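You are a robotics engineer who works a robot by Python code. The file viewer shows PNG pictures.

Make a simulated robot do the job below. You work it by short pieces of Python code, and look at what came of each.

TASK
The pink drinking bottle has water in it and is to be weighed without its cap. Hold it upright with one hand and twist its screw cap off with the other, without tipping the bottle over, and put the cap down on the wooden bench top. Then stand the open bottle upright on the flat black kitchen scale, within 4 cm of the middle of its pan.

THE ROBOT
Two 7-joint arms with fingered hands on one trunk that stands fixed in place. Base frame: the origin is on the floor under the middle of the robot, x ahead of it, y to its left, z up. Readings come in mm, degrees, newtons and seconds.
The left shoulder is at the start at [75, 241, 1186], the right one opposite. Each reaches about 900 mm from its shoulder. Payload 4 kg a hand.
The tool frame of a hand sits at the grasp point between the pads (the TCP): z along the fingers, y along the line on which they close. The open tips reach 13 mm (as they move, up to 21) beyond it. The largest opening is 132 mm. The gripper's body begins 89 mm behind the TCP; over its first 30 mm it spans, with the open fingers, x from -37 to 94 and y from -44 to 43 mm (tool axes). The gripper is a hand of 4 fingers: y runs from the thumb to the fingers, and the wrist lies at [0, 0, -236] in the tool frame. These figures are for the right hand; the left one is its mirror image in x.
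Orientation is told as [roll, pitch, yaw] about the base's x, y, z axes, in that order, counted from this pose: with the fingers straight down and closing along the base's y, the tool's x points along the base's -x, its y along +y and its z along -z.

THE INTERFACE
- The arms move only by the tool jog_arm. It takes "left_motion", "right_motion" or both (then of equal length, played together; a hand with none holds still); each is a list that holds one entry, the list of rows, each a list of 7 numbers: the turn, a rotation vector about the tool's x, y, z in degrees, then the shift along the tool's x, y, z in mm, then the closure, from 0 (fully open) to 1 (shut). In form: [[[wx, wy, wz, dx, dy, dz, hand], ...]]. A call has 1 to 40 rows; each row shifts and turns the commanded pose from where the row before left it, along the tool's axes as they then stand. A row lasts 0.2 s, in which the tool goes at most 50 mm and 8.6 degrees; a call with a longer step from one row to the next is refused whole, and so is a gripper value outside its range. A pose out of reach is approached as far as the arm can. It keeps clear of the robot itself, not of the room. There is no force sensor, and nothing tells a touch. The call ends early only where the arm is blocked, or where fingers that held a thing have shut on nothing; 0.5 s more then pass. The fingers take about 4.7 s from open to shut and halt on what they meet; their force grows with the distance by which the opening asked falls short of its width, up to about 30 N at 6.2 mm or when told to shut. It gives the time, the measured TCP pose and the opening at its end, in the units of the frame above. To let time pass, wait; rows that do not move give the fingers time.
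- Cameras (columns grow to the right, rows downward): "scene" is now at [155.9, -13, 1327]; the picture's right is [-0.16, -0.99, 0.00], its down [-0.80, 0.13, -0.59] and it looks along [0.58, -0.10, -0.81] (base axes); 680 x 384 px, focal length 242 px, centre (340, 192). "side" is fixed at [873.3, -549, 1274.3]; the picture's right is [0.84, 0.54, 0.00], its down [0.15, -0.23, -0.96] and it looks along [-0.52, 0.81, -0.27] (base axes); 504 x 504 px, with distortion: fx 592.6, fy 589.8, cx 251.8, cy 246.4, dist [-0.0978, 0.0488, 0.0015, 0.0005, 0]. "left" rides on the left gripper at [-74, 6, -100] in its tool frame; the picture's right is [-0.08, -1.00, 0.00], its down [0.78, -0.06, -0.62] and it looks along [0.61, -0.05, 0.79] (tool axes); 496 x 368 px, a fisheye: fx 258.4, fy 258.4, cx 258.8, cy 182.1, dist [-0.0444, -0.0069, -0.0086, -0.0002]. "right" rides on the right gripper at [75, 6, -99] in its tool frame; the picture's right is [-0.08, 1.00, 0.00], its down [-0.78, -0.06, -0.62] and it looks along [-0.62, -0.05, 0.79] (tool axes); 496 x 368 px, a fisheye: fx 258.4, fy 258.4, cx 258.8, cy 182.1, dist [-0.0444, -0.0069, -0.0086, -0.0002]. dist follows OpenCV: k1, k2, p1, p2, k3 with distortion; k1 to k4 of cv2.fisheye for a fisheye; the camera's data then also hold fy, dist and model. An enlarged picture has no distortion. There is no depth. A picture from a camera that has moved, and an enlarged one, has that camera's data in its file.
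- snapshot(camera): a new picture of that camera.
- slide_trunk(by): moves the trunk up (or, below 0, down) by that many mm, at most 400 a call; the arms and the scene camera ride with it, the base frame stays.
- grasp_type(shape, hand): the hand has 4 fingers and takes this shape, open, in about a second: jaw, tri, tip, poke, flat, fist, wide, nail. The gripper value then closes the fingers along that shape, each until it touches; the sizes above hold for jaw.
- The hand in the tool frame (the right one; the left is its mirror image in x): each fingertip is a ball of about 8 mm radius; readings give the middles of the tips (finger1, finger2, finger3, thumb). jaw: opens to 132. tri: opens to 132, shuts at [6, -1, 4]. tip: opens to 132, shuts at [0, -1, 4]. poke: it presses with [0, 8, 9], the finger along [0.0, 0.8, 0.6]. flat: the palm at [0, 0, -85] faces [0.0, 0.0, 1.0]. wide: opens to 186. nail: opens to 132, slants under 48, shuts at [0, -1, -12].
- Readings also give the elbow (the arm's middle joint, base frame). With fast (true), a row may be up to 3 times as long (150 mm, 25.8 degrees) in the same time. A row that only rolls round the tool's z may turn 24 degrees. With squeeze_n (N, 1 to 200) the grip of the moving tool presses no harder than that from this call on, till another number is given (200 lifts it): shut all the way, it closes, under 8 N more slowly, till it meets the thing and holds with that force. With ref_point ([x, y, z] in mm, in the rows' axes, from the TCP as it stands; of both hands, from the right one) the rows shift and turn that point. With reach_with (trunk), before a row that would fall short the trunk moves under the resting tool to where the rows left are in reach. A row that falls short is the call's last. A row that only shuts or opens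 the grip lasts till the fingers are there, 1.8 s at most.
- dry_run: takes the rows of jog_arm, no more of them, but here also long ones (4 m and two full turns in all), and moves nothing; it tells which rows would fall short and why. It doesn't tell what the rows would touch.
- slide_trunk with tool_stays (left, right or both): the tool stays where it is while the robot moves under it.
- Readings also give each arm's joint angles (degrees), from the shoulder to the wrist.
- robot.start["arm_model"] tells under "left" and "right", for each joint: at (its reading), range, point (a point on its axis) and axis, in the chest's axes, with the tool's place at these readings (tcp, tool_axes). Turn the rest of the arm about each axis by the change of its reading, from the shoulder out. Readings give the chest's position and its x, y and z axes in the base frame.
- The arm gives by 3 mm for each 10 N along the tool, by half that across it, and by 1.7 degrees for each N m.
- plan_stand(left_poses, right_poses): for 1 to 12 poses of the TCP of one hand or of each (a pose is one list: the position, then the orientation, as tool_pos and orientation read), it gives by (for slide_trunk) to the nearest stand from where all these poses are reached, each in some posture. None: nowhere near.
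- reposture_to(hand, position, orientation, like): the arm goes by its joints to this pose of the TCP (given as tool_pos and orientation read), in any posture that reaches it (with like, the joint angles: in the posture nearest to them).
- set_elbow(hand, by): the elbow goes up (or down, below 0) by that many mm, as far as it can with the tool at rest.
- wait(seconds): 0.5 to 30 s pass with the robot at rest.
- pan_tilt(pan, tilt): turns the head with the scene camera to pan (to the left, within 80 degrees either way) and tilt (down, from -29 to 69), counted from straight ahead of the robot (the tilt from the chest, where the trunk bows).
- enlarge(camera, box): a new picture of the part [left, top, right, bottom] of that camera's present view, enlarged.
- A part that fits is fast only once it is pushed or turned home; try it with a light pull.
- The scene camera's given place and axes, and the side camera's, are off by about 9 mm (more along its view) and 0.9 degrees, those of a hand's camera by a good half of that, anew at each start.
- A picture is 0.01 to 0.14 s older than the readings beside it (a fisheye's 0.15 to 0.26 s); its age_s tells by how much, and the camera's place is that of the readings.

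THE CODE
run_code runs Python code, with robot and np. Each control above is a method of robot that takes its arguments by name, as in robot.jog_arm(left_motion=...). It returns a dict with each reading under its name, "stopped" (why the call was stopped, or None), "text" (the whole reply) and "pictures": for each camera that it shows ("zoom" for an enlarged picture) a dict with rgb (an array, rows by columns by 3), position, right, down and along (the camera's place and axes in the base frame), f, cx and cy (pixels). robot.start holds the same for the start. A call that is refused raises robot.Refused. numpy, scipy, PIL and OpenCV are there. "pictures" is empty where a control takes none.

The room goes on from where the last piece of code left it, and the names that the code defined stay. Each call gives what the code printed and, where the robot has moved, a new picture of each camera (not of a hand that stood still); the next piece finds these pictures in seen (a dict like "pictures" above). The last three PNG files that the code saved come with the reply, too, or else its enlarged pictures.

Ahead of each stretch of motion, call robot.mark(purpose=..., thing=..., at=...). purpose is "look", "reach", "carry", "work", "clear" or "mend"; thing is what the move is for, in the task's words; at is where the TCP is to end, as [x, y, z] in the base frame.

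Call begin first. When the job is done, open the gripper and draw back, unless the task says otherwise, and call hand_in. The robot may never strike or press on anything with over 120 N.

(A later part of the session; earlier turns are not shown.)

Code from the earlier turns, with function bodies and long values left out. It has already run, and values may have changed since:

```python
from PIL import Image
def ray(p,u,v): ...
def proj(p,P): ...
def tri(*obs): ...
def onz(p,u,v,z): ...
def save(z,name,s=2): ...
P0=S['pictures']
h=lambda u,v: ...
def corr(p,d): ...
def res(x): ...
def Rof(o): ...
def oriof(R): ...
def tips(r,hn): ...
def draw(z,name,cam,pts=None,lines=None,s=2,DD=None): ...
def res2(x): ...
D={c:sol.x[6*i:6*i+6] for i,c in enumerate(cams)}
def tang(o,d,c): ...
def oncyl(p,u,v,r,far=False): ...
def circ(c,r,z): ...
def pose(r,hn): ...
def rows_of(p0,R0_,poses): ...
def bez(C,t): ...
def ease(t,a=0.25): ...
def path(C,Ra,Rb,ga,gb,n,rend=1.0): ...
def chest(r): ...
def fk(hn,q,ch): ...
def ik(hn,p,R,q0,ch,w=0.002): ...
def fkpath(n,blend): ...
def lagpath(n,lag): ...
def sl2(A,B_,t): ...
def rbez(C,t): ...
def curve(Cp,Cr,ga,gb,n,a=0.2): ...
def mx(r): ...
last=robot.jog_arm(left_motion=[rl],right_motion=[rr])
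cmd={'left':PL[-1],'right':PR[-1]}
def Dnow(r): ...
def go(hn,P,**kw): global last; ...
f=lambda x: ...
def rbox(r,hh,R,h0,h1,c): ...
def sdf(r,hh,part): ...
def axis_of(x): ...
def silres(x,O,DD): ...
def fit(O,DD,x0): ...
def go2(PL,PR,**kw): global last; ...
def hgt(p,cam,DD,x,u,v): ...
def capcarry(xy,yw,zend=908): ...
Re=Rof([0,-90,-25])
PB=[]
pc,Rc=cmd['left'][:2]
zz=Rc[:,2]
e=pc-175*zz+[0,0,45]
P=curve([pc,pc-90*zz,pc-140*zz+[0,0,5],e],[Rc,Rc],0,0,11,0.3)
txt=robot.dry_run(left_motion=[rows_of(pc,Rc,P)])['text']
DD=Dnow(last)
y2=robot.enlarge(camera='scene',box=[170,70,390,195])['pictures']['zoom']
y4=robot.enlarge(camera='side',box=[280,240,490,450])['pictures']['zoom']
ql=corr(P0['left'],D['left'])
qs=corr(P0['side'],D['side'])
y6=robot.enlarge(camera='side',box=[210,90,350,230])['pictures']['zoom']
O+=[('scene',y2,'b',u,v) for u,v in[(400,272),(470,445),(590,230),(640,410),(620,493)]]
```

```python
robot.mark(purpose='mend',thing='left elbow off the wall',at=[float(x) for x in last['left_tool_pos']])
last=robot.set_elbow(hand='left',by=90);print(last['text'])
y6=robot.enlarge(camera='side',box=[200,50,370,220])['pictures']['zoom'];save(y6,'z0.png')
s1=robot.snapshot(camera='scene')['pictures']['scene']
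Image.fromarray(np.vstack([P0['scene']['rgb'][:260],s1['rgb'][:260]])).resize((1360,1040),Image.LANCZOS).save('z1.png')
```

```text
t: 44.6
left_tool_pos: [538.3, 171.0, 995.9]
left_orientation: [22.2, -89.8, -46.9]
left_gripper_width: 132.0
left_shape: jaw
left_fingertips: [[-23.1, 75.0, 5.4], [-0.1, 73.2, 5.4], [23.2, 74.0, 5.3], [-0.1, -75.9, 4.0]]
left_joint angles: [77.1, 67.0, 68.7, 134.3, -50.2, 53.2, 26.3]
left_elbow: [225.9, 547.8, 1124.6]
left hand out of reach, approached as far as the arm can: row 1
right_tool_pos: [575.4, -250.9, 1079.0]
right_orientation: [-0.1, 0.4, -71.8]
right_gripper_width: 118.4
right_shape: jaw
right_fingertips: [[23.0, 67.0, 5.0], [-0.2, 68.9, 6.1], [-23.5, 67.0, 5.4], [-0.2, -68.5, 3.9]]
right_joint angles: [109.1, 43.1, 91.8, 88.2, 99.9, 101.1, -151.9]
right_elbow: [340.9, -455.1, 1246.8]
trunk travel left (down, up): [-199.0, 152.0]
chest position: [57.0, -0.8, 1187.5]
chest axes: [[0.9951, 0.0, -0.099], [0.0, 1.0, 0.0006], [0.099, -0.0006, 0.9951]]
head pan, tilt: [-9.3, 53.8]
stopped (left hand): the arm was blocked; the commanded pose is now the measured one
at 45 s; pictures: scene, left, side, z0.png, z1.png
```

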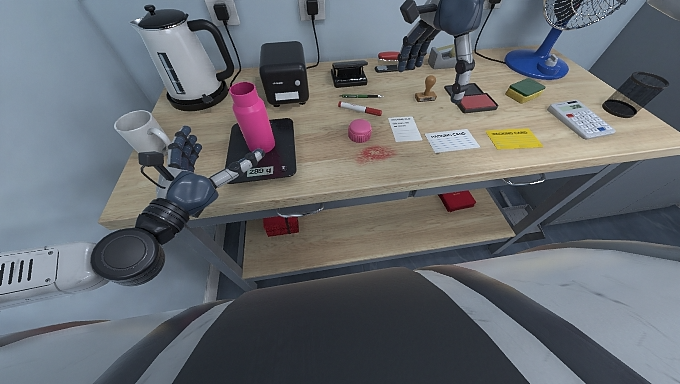

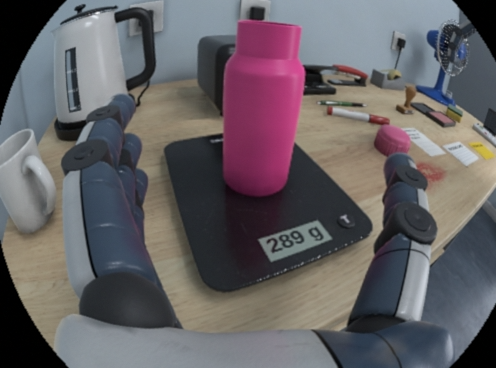

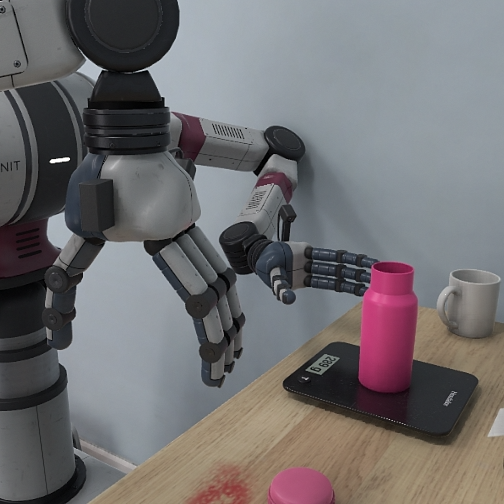

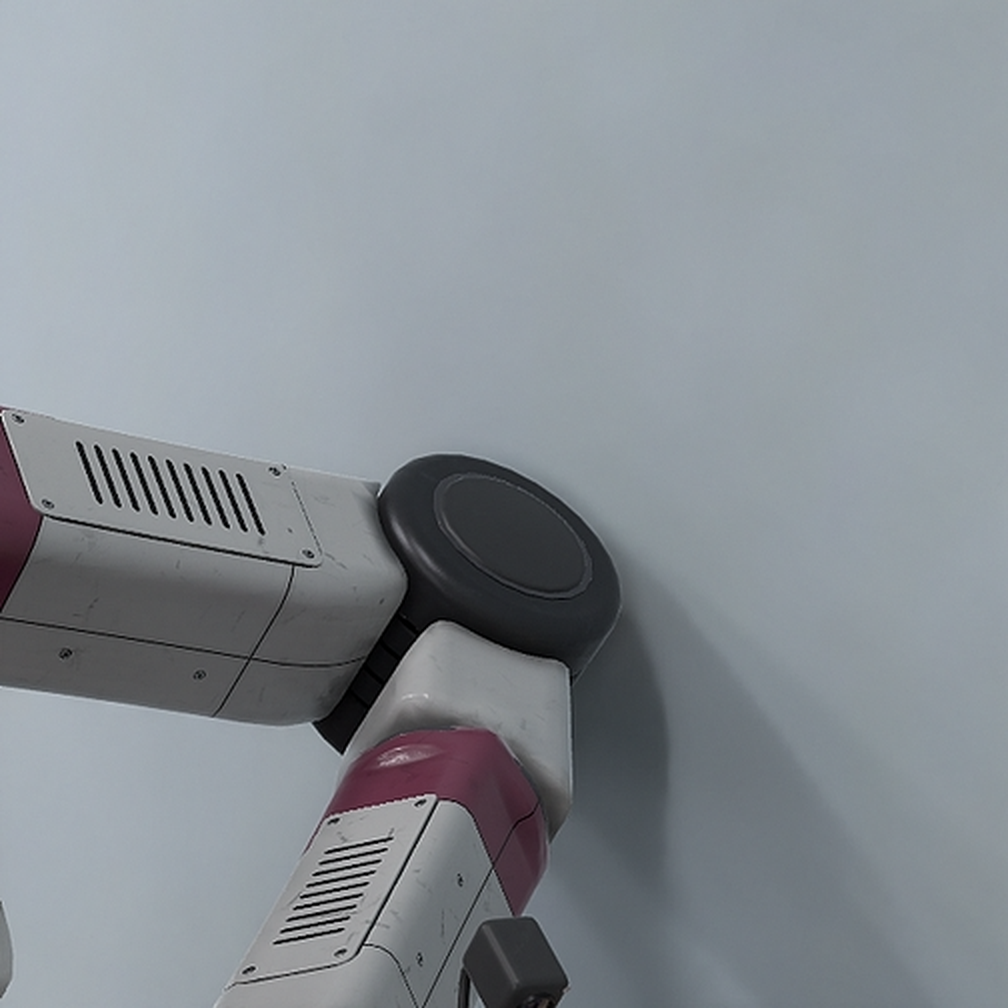

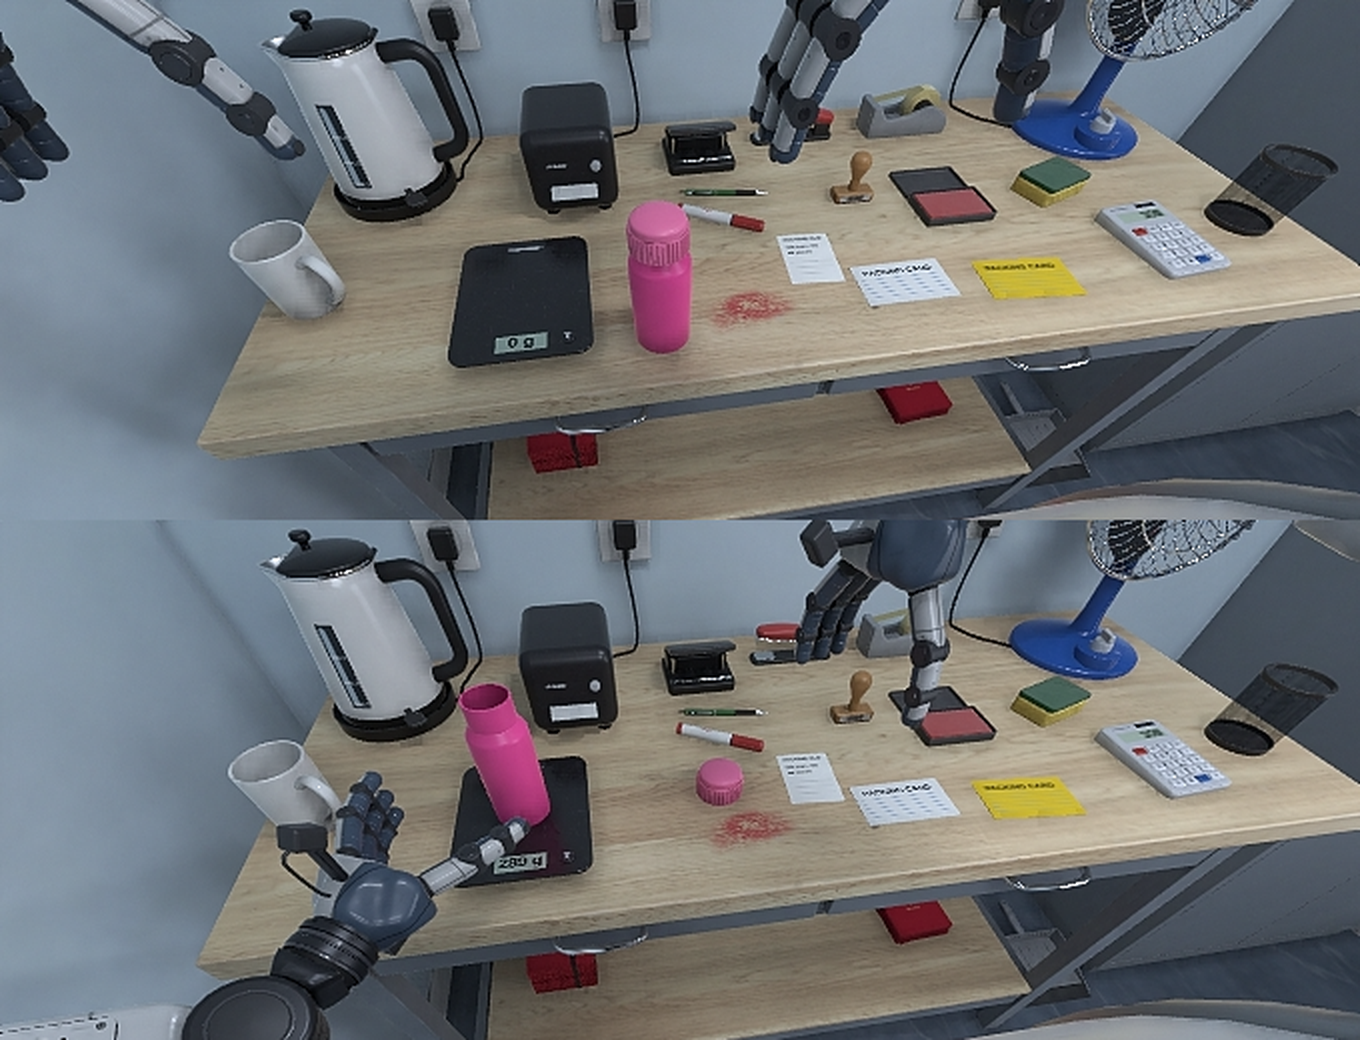

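```python
pc,Rc=pose(last,'left');cmd['left']=(pc,Rc,0.0)
e=pc+[6,-4,0];Rn=Rof([0,-90,-10])
P=curve([pc,e],[Rc,Rn],0,0,6,0.3)
q=np.array(last['left_joint angles']);ys=[fk('left',q,chest(last))[2][3][1]]
for p,R,g in P:
    q,er=ik('left',p,R,q,chest(last));el=fk('left',q,chest(last))[2][3];ys.append(el[1]);print(q.round(),el.round())
txt=robot.dry_run(left_motion=[rows_of(pc,Rc,P)])['text'];print(ys,txt)
assert txt.startswith('every') and ys[-1]<ys[0]-25 and max(ys[1:])<ys[0]+0.5
robot.mark(purpose='mend',thing='left elbow off the wall',at=[float(x) for x in e])
print(go('left',P)['text'])
y6=robot.enlarge(camera='side',box=[200,100,504,450])['pictures']['zoom'];save(y6,'z0.png')
```

```text
[ 77.  66.  69. 135. -49.  55.  25.] [ 229.  543. 1123.]
[ 76.  64.  69. 135. -46.  60.  22.] [ 238.  537. 1118.]
[ 75.  62.  70. 136. -44.  66.  20.] [ 250.  529. 1111.]
[ 74.  59.  70. 136. -42.  72.  17.] [ 261.  520. 1103.]
[ 74.  57.  71. 136. -40.  76.  16.] [ 271.  511. 1097.]
[ 73.  56.  71. 136. -40.  78.  15.] [ 274.  508. 1095.]
[np.float64(545.263143135512), np.float64(542.850657786402), np.float64(537.0389964570531), np.float64(528.9011910968433), np.float64(519.6228521504318), np.float64(511.1456716648247), np.float64(508.11912106583105)] every row is in reach
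left fingertips at the last pose, as now bent (base frame): [[561.0, 241.0, 1019.0], [562.0, 240.0, 996.0], [561.0, 240.0, 973.0], [534.0, 93.0, 996.0]]
stopped None
t: 46.1
left_tool_pos: [542.9, 168.1, 995.7]
left_orientation: [1.8, -89.8, -11.8]
left_gripper_width: 132.0
left_shape: jaw
left_fingertips: [[-23.1, 75.0, 5.4], [-0.1, 73.2, 5.4], [23.2, 74.0, 5.3], [-0.1, -75.9, 4.0]]
left_joint angles: [74.2, 55.9, 70.8, 136.2, -39.4, 77.8, 15.5]
left_elbow: [274.4, 510.9, 1098.0]
right_tool_pos: [575.2, -250.4, 1079.3]
right_orientation: [-0.1, 0.4, -71.8]
right_gripper_width: 118.4
right_shape: jaw
right_fingertips: [[23.0, 67.0, 5.0], [-0.2, 68.9, 6.1], [-23.5, 67.0, 5.4], [-0.2, -68.5, 3.9]]
right_joint angles: [109.1, 43.1, 91.8, 88.2, 99.9, 101.1, -151.9]
right_elbow: [340.9, -455.1, 1246.8]
left joints allow a turn about the tool's z of: [270.0, -200.0]
trunk travel left (down, up): [-199.0, 152.0]
chest position: [56.8, -0.3, 1187.5]
chest axes: [[0.9951, 0.0, -0.0988], [0.0, 1.0, 0.0001], [0.0988, -0.0001, 0.9951]]
head pan, tilt: [-9.3, 53.8]
at 46 s; pictures: scene, left, side, z0.png
```

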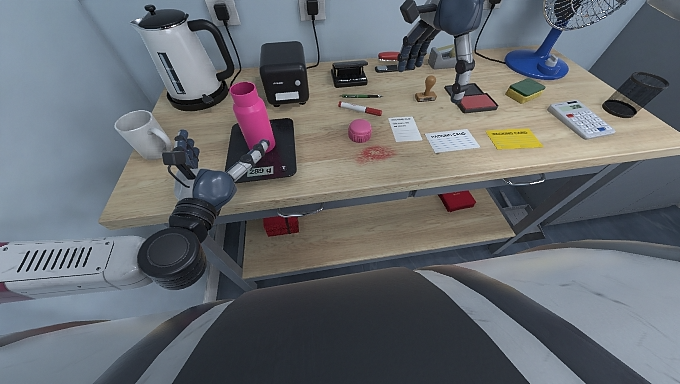

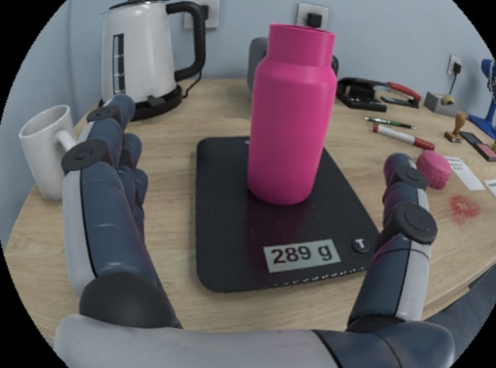

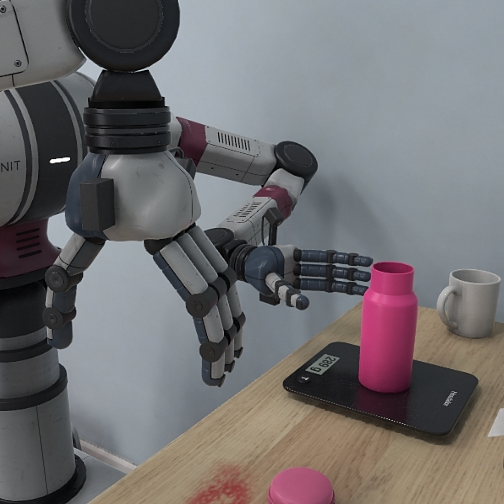

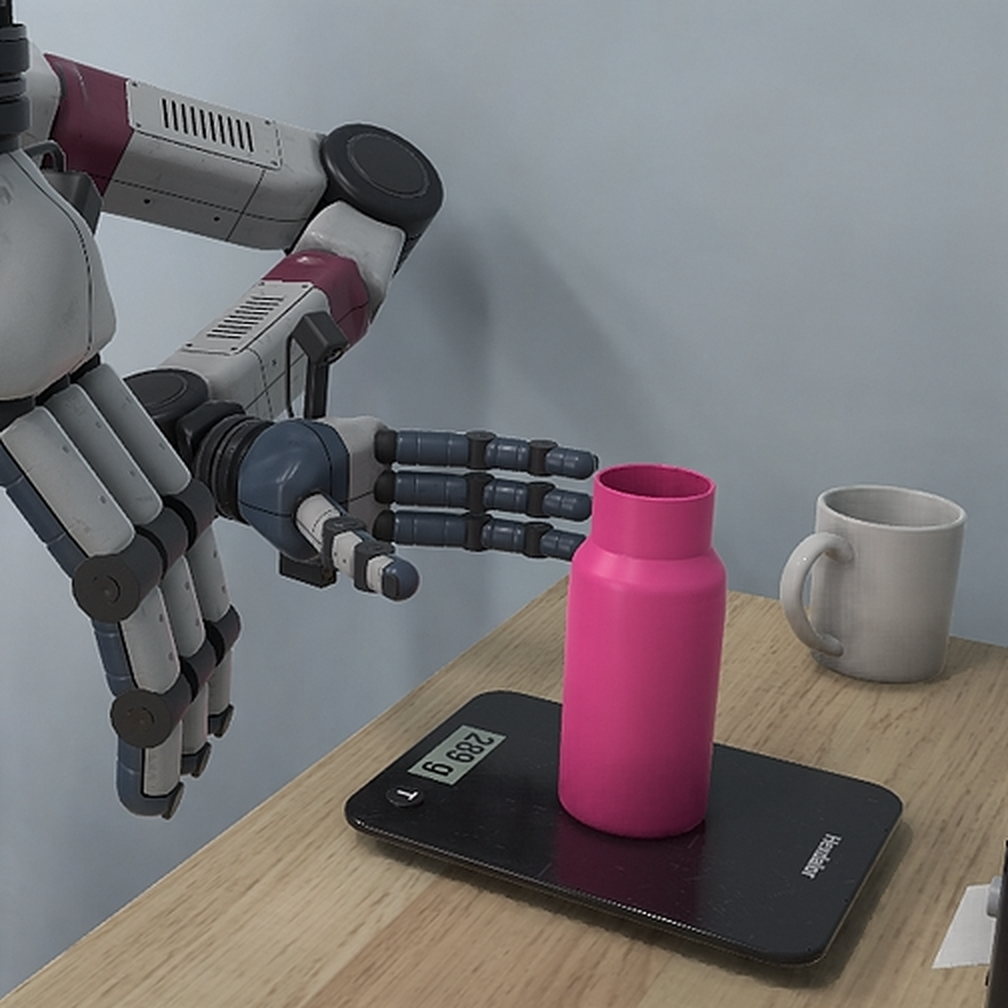

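Request:
hand_in()

```text
Handed in.
```

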